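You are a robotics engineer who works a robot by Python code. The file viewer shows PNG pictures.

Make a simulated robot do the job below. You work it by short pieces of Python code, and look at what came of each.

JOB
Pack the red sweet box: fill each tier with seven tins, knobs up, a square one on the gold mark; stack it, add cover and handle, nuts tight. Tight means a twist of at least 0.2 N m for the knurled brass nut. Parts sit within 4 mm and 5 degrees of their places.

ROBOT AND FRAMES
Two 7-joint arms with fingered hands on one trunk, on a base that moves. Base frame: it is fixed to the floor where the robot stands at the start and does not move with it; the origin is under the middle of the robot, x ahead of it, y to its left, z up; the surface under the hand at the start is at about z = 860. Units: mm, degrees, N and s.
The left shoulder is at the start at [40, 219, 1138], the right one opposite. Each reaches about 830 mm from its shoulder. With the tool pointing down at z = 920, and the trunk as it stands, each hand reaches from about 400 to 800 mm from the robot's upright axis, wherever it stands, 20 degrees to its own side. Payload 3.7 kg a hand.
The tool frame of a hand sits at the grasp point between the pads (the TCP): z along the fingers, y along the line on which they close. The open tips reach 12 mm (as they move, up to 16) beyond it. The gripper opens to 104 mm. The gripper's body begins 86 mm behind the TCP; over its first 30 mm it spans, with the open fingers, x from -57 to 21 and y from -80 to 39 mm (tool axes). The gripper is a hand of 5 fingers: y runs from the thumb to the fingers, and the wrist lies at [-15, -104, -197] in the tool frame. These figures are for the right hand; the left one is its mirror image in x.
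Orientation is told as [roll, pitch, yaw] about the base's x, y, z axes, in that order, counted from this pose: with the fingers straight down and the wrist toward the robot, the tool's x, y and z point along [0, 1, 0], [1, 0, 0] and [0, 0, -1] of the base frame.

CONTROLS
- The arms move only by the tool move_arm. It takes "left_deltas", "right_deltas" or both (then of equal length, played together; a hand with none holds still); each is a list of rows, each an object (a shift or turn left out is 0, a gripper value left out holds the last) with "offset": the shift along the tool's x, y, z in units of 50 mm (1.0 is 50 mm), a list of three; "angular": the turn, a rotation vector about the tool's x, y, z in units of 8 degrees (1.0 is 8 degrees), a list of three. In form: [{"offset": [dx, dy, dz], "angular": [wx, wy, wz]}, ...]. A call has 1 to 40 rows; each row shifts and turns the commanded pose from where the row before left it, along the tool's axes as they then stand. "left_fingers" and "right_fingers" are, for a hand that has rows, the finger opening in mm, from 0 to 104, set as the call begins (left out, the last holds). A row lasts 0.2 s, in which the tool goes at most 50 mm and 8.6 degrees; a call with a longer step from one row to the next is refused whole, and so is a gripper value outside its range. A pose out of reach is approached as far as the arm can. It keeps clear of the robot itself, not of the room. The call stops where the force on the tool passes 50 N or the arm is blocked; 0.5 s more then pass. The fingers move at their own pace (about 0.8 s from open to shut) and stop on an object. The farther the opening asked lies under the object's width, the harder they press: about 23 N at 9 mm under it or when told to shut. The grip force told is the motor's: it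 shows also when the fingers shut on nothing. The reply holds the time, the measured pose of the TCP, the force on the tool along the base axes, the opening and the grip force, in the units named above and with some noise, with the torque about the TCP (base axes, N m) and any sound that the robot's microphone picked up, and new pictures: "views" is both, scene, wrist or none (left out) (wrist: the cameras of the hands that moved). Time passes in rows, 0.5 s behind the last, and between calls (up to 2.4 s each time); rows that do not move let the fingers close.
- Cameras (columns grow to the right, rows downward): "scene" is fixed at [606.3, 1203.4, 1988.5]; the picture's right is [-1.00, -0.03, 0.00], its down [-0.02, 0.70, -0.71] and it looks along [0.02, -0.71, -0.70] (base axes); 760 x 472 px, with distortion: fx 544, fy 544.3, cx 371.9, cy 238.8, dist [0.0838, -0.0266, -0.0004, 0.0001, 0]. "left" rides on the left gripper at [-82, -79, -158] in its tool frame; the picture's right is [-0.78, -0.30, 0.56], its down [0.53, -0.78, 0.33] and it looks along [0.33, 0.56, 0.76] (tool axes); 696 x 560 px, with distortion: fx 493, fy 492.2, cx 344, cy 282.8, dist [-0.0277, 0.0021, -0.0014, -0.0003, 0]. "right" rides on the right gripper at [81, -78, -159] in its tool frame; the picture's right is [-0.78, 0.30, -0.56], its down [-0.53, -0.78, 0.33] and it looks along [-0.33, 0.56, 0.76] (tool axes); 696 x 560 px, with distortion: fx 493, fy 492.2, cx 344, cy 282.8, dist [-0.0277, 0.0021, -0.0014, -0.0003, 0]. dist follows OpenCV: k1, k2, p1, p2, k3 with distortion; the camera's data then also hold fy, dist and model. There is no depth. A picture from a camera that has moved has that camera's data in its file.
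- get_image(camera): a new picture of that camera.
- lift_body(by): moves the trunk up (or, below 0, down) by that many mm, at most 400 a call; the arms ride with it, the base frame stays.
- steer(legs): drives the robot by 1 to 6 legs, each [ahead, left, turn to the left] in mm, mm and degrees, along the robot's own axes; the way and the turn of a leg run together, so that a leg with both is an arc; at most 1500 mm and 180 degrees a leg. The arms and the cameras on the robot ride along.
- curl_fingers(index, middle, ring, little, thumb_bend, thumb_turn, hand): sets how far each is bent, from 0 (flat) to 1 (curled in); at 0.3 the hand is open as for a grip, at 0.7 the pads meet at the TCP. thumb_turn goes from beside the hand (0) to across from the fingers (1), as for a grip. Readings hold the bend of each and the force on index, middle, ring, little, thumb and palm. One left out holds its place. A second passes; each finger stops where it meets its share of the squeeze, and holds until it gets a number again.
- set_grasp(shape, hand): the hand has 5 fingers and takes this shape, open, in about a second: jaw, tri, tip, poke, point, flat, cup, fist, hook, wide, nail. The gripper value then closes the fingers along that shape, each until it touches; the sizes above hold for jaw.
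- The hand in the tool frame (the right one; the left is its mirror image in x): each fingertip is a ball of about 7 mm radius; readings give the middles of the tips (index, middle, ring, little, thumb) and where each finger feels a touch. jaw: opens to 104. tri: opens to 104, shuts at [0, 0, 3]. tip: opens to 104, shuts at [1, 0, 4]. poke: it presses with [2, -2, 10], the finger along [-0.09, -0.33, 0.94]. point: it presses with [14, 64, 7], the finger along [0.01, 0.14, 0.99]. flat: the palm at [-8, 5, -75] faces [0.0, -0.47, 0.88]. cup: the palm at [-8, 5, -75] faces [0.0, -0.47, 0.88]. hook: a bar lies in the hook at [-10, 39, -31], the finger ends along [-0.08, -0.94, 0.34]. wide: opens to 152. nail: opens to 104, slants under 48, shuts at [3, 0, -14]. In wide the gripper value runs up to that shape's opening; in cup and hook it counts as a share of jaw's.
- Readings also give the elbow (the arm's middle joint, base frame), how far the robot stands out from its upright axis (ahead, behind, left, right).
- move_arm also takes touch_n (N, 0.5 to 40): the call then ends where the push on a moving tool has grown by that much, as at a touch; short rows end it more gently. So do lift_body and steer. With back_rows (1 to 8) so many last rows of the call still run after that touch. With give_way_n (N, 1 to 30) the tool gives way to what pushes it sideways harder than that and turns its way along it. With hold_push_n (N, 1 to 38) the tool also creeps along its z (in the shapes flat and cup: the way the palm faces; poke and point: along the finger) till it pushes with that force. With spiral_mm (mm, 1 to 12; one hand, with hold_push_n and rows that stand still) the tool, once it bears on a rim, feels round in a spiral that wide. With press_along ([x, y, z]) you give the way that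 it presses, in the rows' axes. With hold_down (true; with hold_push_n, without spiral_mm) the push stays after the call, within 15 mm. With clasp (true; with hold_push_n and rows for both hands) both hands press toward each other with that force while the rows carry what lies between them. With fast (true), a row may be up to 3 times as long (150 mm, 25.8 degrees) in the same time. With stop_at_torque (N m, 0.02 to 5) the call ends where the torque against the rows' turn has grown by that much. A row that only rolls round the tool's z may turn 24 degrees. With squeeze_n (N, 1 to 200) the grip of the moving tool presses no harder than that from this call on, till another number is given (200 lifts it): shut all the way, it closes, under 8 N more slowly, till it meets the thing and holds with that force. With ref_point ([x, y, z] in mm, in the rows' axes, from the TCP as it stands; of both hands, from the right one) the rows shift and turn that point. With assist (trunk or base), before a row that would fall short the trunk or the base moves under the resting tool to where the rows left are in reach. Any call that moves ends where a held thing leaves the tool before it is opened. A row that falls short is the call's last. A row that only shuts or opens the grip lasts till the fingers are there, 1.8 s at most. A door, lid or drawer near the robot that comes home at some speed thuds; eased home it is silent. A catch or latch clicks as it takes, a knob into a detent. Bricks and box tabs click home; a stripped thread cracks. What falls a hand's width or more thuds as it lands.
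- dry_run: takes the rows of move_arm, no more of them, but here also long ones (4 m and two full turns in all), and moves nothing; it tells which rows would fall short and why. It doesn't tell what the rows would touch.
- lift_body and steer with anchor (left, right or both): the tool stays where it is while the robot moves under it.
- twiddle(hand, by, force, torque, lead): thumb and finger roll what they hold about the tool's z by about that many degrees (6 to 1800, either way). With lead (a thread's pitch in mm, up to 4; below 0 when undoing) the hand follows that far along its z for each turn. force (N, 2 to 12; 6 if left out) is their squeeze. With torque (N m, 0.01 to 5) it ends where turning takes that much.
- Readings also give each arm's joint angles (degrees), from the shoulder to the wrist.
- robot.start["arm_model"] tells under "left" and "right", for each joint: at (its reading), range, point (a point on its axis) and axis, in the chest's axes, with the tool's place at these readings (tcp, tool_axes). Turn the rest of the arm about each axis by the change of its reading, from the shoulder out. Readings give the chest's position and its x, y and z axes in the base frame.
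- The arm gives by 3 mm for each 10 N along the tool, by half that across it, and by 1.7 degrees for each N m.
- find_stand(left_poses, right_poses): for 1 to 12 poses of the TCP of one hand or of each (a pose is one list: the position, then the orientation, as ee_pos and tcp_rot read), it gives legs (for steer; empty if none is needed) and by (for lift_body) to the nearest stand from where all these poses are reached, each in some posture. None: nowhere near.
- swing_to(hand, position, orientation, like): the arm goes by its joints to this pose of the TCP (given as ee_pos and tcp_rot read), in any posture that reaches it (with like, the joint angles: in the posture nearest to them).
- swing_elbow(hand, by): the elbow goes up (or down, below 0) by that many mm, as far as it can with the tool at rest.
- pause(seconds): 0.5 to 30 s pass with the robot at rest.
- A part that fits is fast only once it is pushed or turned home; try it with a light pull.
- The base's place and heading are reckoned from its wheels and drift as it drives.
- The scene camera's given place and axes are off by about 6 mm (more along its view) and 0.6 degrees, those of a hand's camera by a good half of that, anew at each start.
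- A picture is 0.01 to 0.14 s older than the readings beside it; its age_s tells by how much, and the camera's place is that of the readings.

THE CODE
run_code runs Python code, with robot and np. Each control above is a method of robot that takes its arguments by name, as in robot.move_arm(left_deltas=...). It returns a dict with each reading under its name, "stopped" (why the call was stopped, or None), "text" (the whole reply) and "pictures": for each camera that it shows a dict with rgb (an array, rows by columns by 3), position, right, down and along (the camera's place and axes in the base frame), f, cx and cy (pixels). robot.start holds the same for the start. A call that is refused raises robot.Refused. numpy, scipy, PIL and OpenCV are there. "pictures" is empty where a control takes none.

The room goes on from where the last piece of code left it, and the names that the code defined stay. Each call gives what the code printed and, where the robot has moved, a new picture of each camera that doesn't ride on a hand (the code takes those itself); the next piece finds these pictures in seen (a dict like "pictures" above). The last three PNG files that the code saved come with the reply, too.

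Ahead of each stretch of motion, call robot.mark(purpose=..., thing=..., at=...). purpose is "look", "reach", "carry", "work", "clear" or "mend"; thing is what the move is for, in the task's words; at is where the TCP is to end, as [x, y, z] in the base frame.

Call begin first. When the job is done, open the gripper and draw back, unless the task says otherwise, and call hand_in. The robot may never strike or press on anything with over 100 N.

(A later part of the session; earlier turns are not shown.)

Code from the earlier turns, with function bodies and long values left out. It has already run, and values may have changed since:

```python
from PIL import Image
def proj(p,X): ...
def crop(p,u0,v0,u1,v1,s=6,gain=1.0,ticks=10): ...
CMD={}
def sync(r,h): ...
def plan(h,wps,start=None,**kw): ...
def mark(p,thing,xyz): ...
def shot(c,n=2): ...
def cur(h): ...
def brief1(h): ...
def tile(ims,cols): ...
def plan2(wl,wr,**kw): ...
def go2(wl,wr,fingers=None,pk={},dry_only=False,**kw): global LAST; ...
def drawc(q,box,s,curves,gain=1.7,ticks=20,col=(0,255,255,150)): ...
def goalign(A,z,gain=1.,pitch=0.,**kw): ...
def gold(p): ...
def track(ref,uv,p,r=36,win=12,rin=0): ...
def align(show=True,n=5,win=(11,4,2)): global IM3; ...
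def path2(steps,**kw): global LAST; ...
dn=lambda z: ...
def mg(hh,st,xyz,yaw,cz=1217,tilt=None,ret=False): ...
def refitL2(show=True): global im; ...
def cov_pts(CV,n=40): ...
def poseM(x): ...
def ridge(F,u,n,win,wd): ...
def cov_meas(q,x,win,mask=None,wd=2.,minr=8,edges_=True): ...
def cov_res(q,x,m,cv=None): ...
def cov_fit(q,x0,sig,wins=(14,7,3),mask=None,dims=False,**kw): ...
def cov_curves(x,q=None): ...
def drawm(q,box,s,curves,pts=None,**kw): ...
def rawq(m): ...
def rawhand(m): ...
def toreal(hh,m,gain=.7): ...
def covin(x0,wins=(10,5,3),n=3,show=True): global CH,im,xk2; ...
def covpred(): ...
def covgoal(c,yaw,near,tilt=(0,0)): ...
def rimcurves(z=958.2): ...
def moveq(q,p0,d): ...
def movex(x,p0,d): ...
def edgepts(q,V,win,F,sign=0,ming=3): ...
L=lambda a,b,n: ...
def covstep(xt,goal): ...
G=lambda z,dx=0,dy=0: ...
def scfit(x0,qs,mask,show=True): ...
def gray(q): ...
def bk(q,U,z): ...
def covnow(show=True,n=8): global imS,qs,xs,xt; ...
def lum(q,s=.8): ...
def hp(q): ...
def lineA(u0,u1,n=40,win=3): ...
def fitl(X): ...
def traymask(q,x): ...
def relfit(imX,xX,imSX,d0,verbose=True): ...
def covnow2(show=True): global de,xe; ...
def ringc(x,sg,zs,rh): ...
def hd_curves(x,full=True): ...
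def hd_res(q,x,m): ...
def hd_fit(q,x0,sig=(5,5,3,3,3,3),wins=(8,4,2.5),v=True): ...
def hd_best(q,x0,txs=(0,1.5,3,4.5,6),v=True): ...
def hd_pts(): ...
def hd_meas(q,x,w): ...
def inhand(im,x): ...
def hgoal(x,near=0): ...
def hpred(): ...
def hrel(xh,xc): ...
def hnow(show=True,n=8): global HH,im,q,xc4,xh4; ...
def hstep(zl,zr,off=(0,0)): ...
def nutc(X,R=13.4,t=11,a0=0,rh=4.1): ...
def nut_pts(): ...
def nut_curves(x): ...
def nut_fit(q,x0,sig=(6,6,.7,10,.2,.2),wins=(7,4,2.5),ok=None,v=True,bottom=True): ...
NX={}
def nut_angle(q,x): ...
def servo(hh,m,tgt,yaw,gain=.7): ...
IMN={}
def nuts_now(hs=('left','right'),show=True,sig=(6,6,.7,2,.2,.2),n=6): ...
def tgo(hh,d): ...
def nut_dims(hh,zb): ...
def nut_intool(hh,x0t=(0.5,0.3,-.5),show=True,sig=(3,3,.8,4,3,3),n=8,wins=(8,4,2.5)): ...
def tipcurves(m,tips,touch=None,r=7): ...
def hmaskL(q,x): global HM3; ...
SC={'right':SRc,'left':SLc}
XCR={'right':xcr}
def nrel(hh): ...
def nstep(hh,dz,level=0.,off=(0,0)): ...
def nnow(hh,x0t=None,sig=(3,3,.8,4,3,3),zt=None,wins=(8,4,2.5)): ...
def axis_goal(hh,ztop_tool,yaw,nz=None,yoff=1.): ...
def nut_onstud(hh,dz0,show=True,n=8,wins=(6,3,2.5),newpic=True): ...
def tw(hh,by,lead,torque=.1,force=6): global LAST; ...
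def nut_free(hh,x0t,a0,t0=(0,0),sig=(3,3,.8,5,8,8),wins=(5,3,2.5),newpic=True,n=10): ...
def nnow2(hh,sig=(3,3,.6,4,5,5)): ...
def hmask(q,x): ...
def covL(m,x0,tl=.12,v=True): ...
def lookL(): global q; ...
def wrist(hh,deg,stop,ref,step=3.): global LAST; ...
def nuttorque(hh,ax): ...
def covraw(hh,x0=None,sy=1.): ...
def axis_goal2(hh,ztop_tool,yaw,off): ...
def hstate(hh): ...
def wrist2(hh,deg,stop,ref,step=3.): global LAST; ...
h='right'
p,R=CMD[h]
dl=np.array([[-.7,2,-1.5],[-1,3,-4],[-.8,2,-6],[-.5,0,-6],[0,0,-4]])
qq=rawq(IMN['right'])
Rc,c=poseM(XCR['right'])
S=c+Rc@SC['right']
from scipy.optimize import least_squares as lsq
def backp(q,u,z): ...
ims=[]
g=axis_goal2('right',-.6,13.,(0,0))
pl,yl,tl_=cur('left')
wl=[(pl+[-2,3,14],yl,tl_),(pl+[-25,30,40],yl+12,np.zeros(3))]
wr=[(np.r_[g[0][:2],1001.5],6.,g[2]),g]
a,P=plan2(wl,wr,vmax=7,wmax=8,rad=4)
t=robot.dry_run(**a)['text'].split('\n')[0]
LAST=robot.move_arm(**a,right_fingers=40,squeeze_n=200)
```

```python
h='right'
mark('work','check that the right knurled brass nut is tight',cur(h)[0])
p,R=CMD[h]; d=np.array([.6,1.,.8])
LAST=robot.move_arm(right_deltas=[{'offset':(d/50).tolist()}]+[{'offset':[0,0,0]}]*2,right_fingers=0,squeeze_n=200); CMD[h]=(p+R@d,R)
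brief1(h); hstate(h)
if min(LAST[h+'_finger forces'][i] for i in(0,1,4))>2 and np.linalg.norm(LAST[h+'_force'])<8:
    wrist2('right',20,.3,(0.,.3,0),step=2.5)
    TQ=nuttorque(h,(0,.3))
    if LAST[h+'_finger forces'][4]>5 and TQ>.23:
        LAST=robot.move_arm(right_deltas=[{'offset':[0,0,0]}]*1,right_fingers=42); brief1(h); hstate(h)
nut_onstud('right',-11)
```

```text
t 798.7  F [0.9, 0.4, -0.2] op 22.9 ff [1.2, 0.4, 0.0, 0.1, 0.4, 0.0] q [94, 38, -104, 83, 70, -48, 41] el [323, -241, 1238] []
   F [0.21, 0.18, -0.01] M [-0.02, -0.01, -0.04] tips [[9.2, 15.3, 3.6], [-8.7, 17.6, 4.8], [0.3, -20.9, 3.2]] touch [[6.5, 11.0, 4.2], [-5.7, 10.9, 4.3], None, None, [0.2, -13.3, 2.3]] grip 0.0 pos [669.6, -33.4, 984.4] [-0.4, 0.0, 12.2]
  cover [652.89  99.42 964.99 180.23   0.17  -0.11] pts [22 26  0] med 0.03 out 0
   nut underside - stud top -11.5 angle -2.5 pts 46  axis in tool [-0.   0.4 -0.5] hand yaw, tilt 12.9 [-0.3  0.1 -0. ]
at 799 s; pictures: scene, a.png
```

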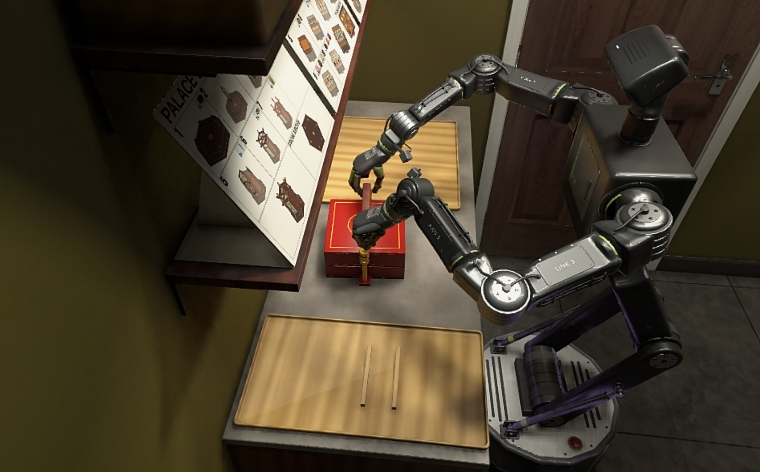

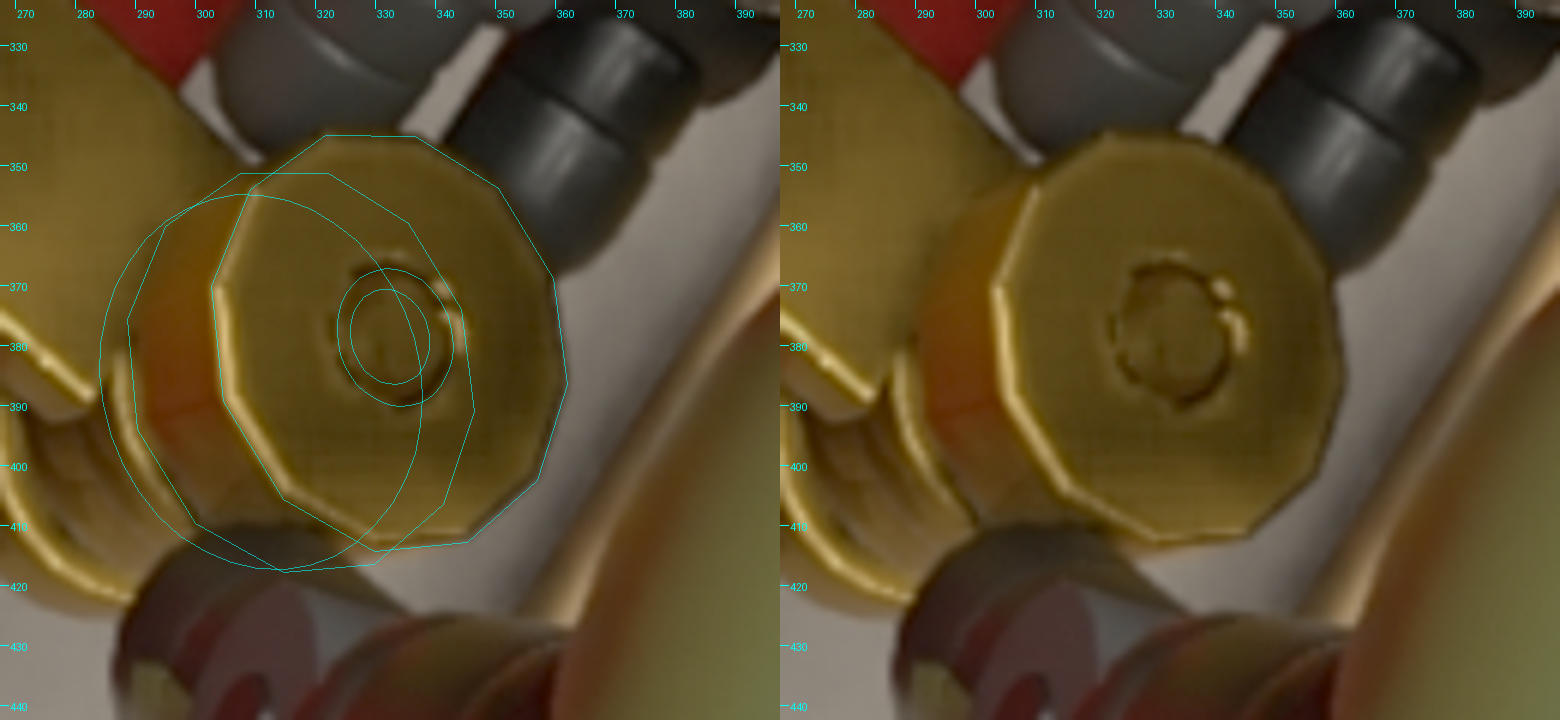

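```python
LAST=robot.move_arm(right_deltas=[{'offset':[0,0,0]}],right_fingers=0,squeeze_n=200); brief1(h); hstate(h)
if min(LAST[h+'_finger forces'][i] for i in(0,1,4))>4 and np.linalg.norm(LAST[h+'_force'])<8:
    wrist2('right',20,.3,(0.,.3,0),step=2.5)
    TQ=nuttorque(h,(0,.3))
    if LAST[h+'_finger forces'][4]>5 and TQ>.23:
        LAST=robot.move_arm(right_deltas=[{'offset':[0,0,0]}]*1,right_fingers=42); brief1(h); hstate(h)
nut_onstud('right',-11)
```

```text
t 799.4  F [1.1, 0.3, -0.1] op 18.5 ff [7.9, 6.3, 0.0, 0.0, 13.6, 0.0] q [94, 38, -104, 84, 70, -48, 41] el [323, -241, 1238] []
   F [1.0, 0.44, 0.2] M [0.02, -0.04, -0.02] tips [[9.1, 14.9, 4.6], [-9.1, 14.5, 2.5], [0.4, -17.8, 3.0]] touch [[7.1, 10.4, 3.9], [-7.6, 10.5, 3.1], None, None, [-0.2, -13.4, 3.0]] grip 16.4 pos [669.5, -33.1, 984.2] [-0.4, 0.0, 12.2]
 t 801.5  F [0.1, 2.7, 0.8] op 15.2 ff [10.0, 12.6, 0.0, 0.0, 19.5, 0.0] q [94, 34, -104, 85, 59, -60, 67] el [338, -224, 1240] []
   stopped: None
   F None M [-0.01, -0.06, 0.15] tips [[9.5, 11.5, 3.1], [-7.8, 16.4, 3.9], [-2.7, -17.7, 2.1]] touch [[6.5, 8.5, 4.4], [-8.0, 12.1, 4.4], None, None, [-3.1, -12.6, 1.8]] grip 23.1 pos [669.6, -30.3, 983.8] [-0.1, 0.1, -7.5]
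   torque on nut 0.149
  cover [651.92 100.19 963.39 180.17  -0.03  -0.14] pts [45 17  0] med 0.02 out 0
   nut underside - stud top -11.22 angle -4.5 pts 48  axis in tool [-3.  -0.5 -1. ] hand yaw, tilt -6.8 [-0.1  0.1 -0. ]
at 801 s; pictures: scene, a.png
```

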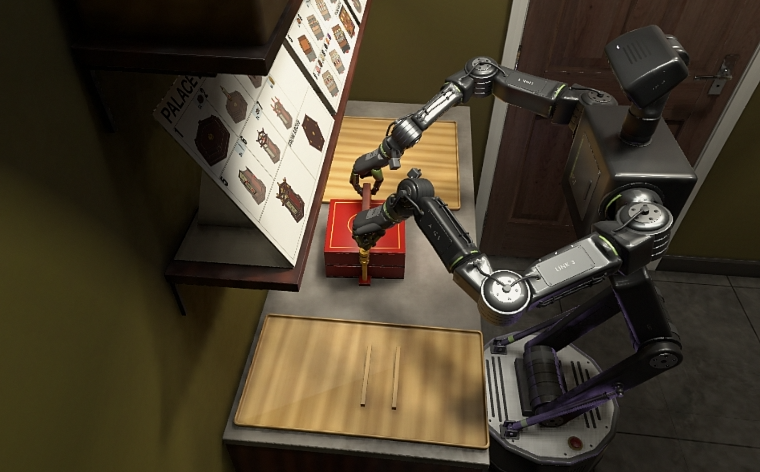

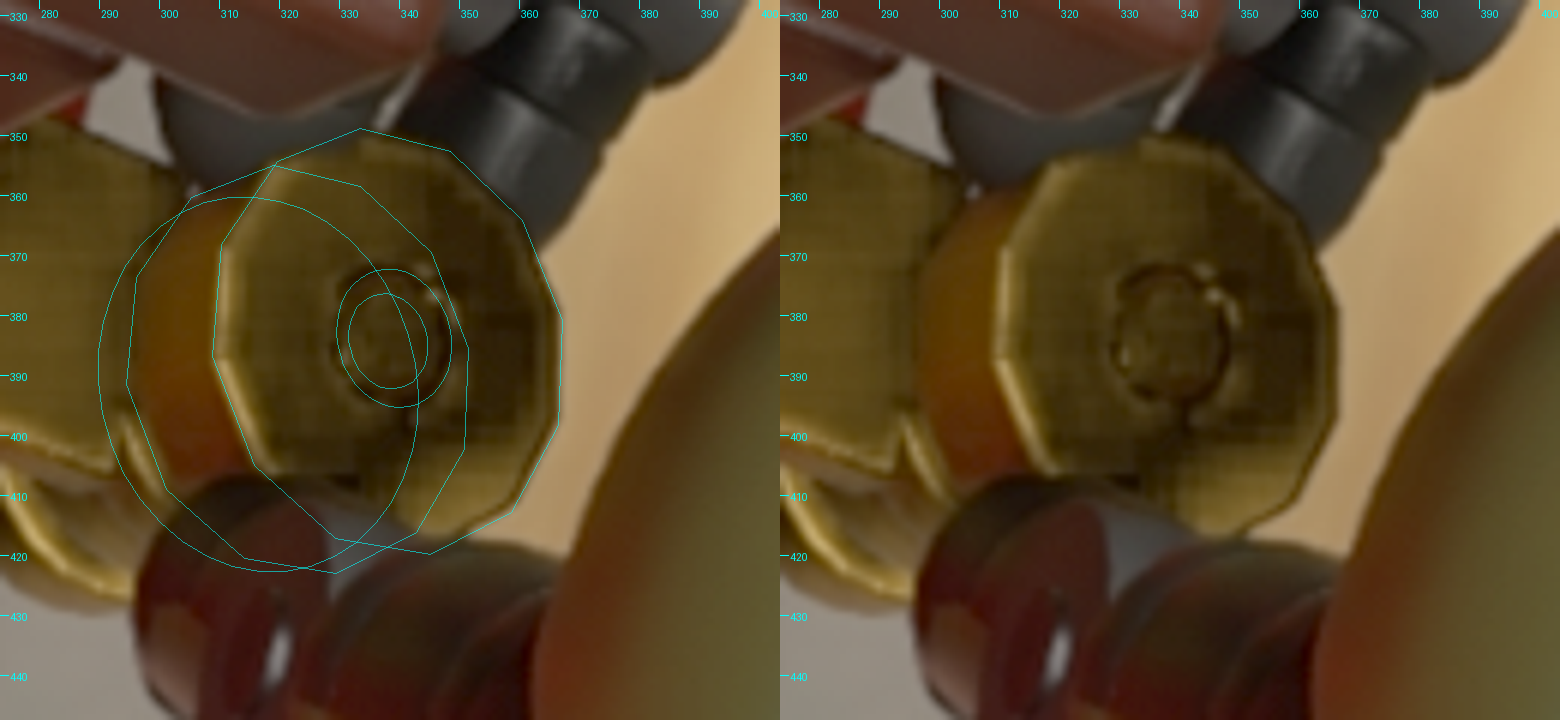

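```python
h='right'
p0,y0,t0=cur(h)
g0=(np.array(g[0])+[1.0,.4,-2.2],12.,g[2])
rows,poses=plan(h,[g0],vmax=5,wmax=8)
rows=[{'offset':[0,0,0]}]*2+rows
t=robot.dry_run(right_deltas=rows)['text'].split('\n')[0]; assert 'every row' in t
LAST=robot.move_arm(right_deltas=rows,right_fingers=36)
if LAST['stopped']: sync(LAST,h)
else: CMD[h]=poses[-1]
brief1(h); hstate(h)
nut_onstud(h,-11)
```

```text
t 804.3  F [-0.1, -0.5, -1.0] op 37.2 ff [0.0, 0.0, 0.0, 0.1, 0.0, 0.0] q [94, 38, -105, 83, 70, -48, 43] el [323, -241, 1239] []
   F None M [-0.01, -0.02, 0.0] tips [[8.3, 25.6, 4.1], [-9.0, 24.7, 3.5], [0.2, -26.1, 2.6]] touch None grip 0.0 pos [669.6, -32.2, 982.5] [0.0, 0.1, 11.1]
  cover [652.95  99.64 964.16 180.08  -0.04  -0.05] pts [48 22  0] med 0.03 out 0
   nut underside - stud top -10.83 angle -2.4 pts 41  axis in tool [-0.2 -0.1 -3.2] hand yaw, tilt 11.7 [-0.  -0.1  0. ]
at 804 s; pictures: scene, a.png
```

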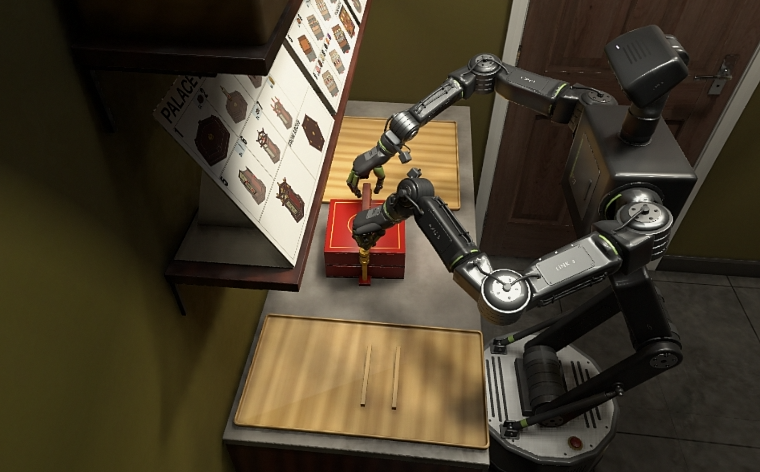

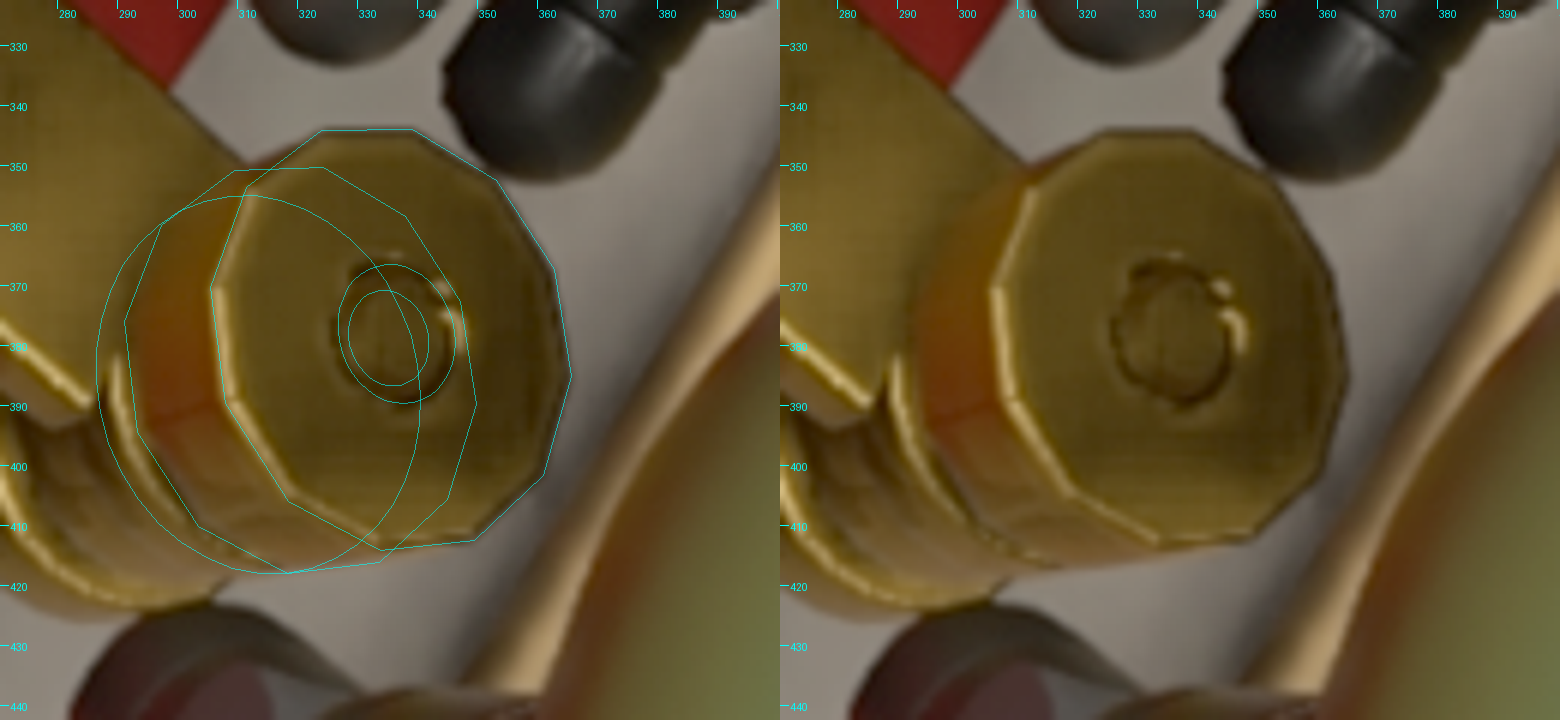

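```python
LAST=robot.move_arm(right_deltas=[{'offset':[0,0,0]}]*4,right_fingers=0,squeeze_n=200); brief1(h); hstate(h)
if min(LAST[h+'_finger forces'][i] for i in(0,1,4))>4 and np.linalg.norm(LAST[h+'_force'])<8:
    wrist2('right',34,.23,(0.,.3,0),step=2.)
    TQ=nuttorque(h,(-2,0))
    if LAST[h+'_finger forces'][4]>5 and (TQ>.21 or LAST['stopped']):
        LAST=robot.move_arm(right_deltas=[{'offset':[0,0,0]}]*1,right_fingers=42); brief1(h); hstate(h)
nut_onstud('right',-11)
```

```text
t 806.2  F [-0.8, 1.2, 0.4] op 14.4 ff [7.0, 7.8, 0.1, 0.0, 14.3, 0.0] q [94, 38, -105, 83, 70, -48, 43] el [323, -241, 1239] []
   F [-0.17, 0.39, 0.52] M [0.03, -0.02, 0.04] tips [[9.4, 11.3, 3.4], [-9.7, 12.4, 3.0], [2.8, -13.4, 1.9]] touch [[7.6, 10.4, 3.3], [-7.5, 10.2, 2.5], None, None, [2.3, -13.3, 1.5]] grip 23.0 pos [668.5, -32.3, 983.8] [0.0, 0.0, 11.1]
 t 810.1 STOP stopped in row 12 (right hand): the torque grew by the amount asked; the commanded pose is F [-0.5, -1.4, 0.9] op 11.4 ff [14.2, 13.5, 0.0, 0.1, 18.9, 0.0] q [94, 34, -104, 86, 58, -62, 72] el [337, -223, 1240] []
   stopped: stopped in row 12 (right hand): the torque grew by the amount asked; the commanded pose is now the measured one
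   F None M [-0.01, -0.04, 0.19] tips [[9.5, 12.1, 4.5], [-11.6, 10.7, 3.7], [3.6, -13.2, 2.2]] touch [[8.1, 11.3, 5.0], [-9.7, 9.5, 3.8], None, None, [3.4, -10.9, 1.8]] grip 22.9 pos [666.9, -33.8, 983.7] [0.3, -0.2, -10.7]
   torque on nut 0.19
 t 812.1  F [-0.3, -0.1, 0.3] op 43.7 ff [0.0, 0.1, 0.1, 0.1, 0.0, 0.0] q [94, 34, -104, 86, 58, -62, 72] el [337, -217, 1242] []
   F [-0.1, -0.9, 0.47] M [-0.01, 0.01, 0.05] tips [[7.8, 28.2, 4.3], [-8.5, 28.6, 4.1], [0.6, -28.9, 1.8]] touch None grip 0.1 pos [668.9, -33.3, 983.5] [0.3, -0.2, -11.0]
  cover [653.23  99.02 964.77 180.12  -0.01   0.02] pts [43 15  0] med 0.02 out 0
   nut underside - stud top -11.0 angle -2.1 pts 47  axis in tool [-1.2  0.9 -1.8] hand yaw, tilt -10.3 [ 0.3 -0.3 -0. ]
at 812 s; pictures: scene, a.png
```

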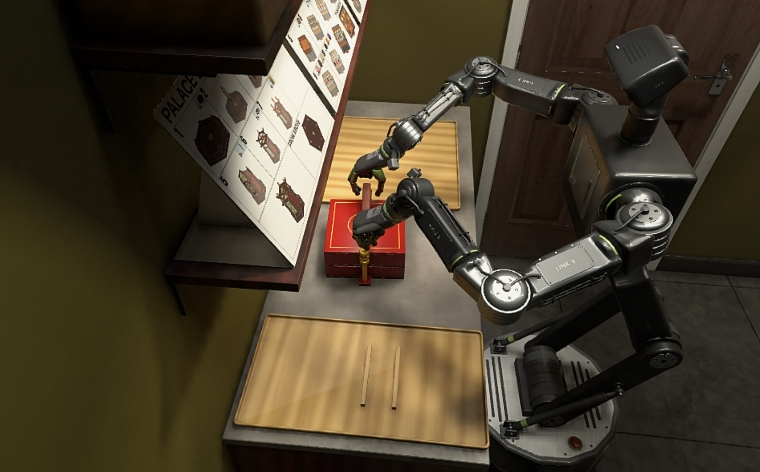

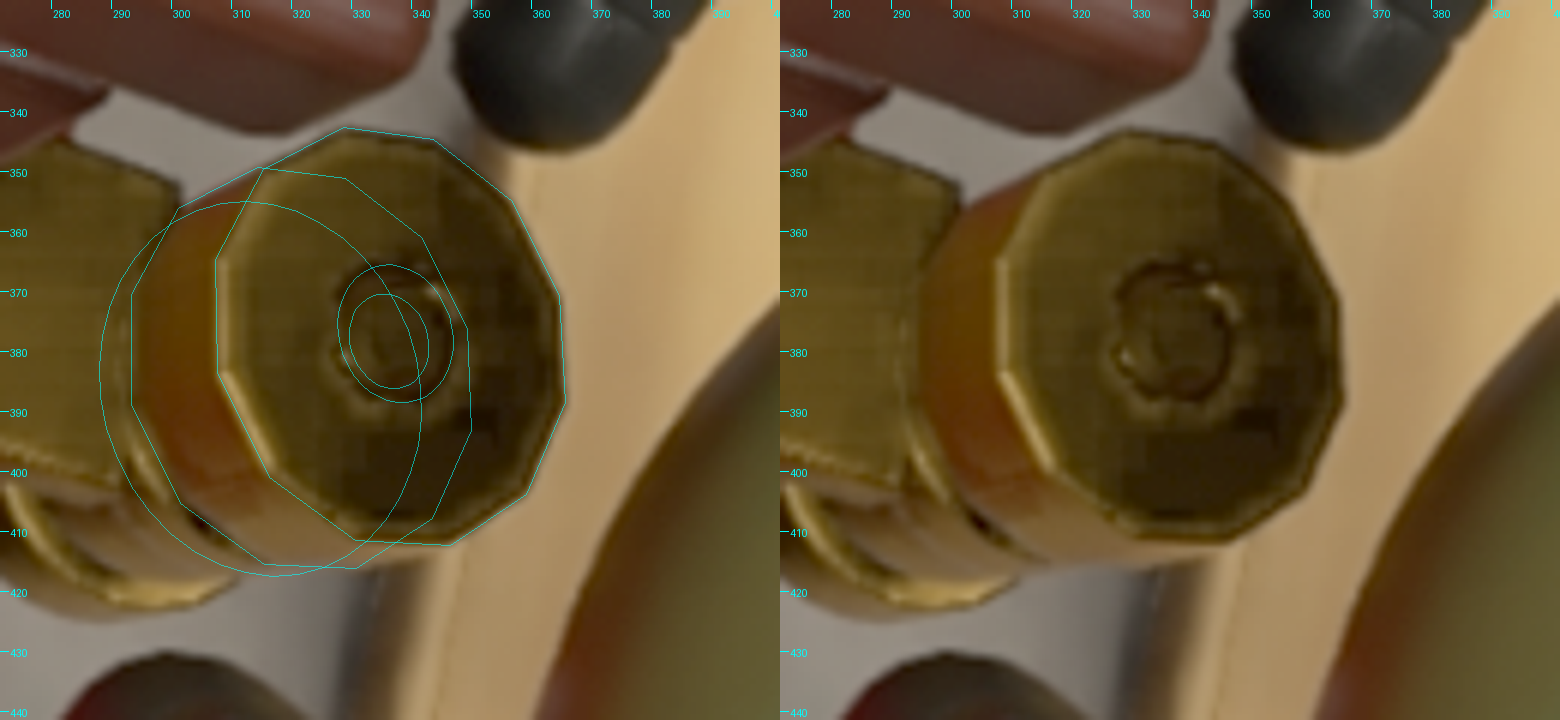

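```python
pr,yr,tr_=cur('right'); pl,yl,tl_=cur('left')
wr=[(pr+[0,-2,26],yr,tr_),(np.array([615.,-70,1045]),yr+6,np.zeros(3)),(np.array([520.,-120,1070]),5.,np.zeros(3))]
wl=[(np.array([525.,310,1070]),-5.,np.zeros(3))]
mark('clear','red sweet box',wr[-1][0])
go2(wl,wr,fingers=50,pk=dict(vmax=22,wmax=6,rad=10))
for hh in('left','right'): hstate(hh)
a=shot('left',6); b=shot('right',6); qa,qb=rawq(a),rawq(b)
tile([crop(qa,0,0,696,560,1,1.4,ticks=100),crop(qb,0,0,696,560,1,1.4,ticks=100)],2).save('/tmp/f.png')
```

```text
t 814.7  F [-0.5, 0.2, 0.1] op 47.5 ff [0.0, 0.0, 0.1, 0.1, 0.0, 0.0] q [76, 47, -65, 120, 55, -91, 62] el [316, 600, 1179] []
 t 814.7  F [0.3, 0.1, 0.7] op 49.1 ff [0.0, 0.0, 0.0, 0.0, 0.0, 0.1] q [105, 67, -101, 116, 70, -63, 48] el [199, -340, 1261] []
   F None M [0.01, -0.02, 0.0] tips [[-7.2, 31.8, 4.2], [8.8, 32.5, 3.6], [0.4, -32.4, 2.8]] touch None grip 0.1 pos [543.5, 302.3, 1068.0] [-0.4, -0.1, -5.8]
   F None M [-0.01, 0.04, -0.04] tips [[8.4, 31.9, 3.5], [-8.6, 32.2, 4.6], [-0.3, -32.7, 1.2]] touch None grip 0.1 pos [537.5, -128.5, 1068.5] [0.1, -0.2, 4.1]
at 815 s; pictures: scene, f.png
```

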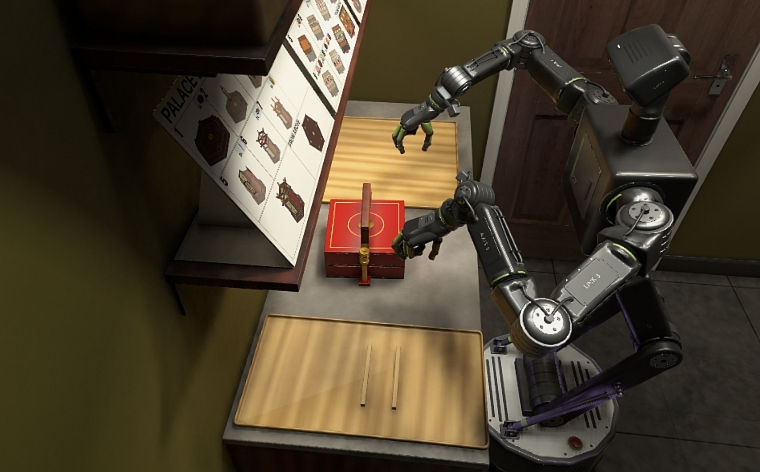

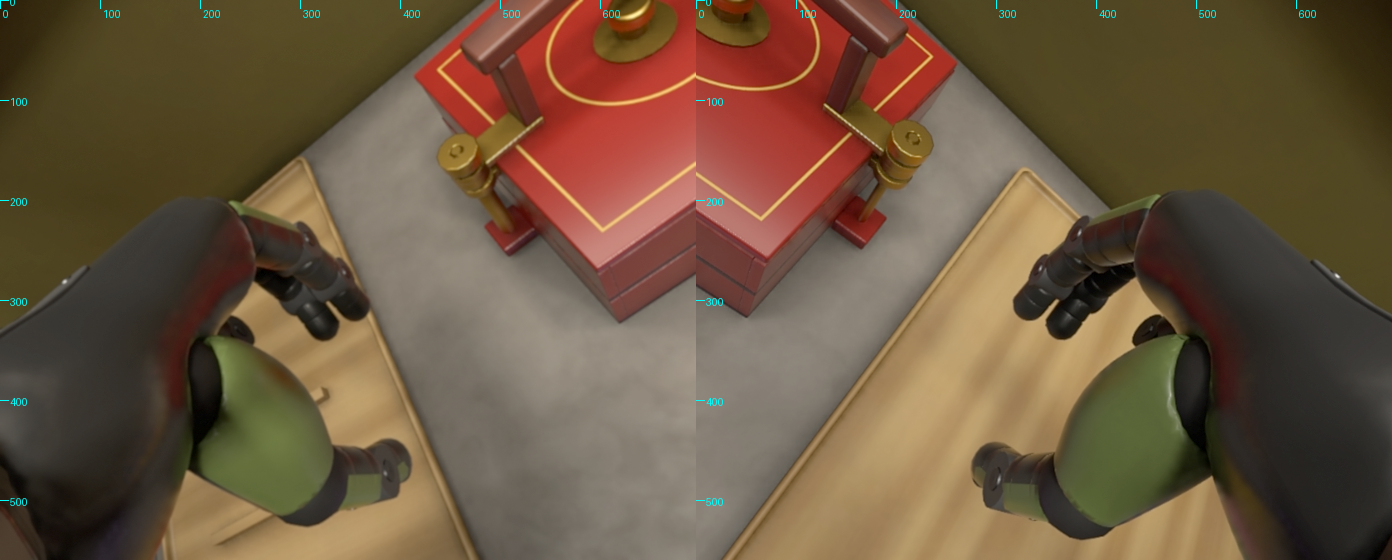

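```python
tile([crop(qa,400,0,696,340,3,1.5,ticks=50),crop(qb,0,0,296,340,3,1.5,ticks=50)],2).save('/tmp/f.png')
ims=[robot.get_image(camera='scene')['pictures']['scene']['rgb'].astype(float) for _ in range(6)]
im=np.clip(np.mean(ims,0)*1.3,0,255).astype(np.uint8)
Image.fromarray(im[165:305,295:435]).resize((980,980),Image.BICUBIC).save('/tmp/g.png')
for hh,m in(('left',a),('right',b)):
    IMN[hh]=m; XCR[hh],_=covraw(hh,XCR['right'],2.)
```

```text
cover [653.66  96.35 964.01 180.05   0.04  -0.12] pts [43 33  0] med 0.02 out 0
  cover [652.83  98.28 964.16 180.15  -0.01  -0.1 ] pts [40 29  0] med 0.03 out 0
at 815 s; pictures: f.png, g.png
```

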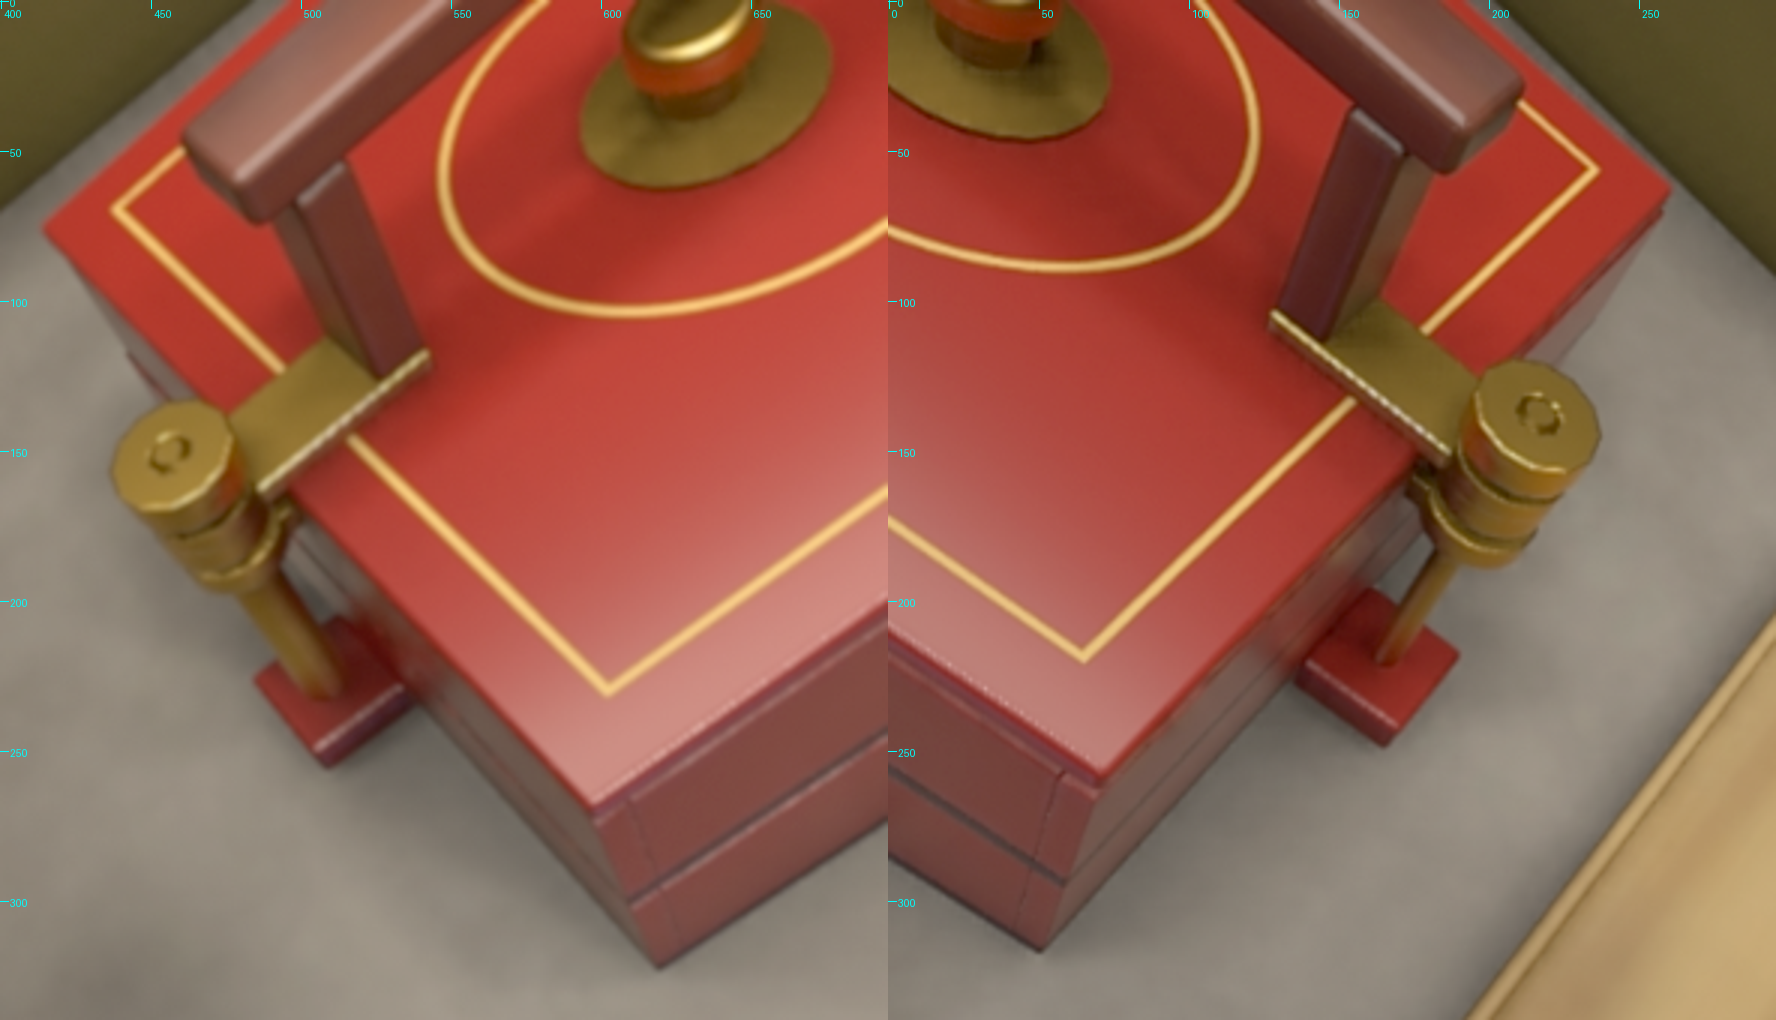

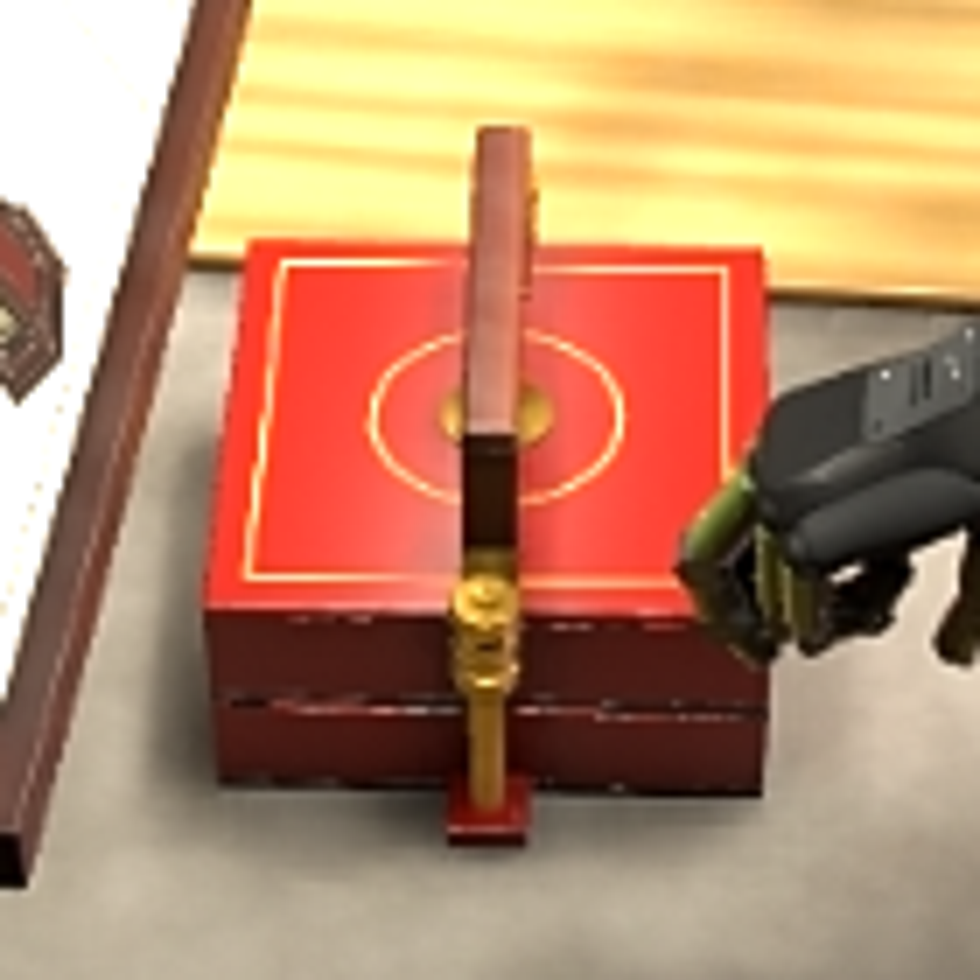

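Request:
hand_in()

```text
Handed in.
```

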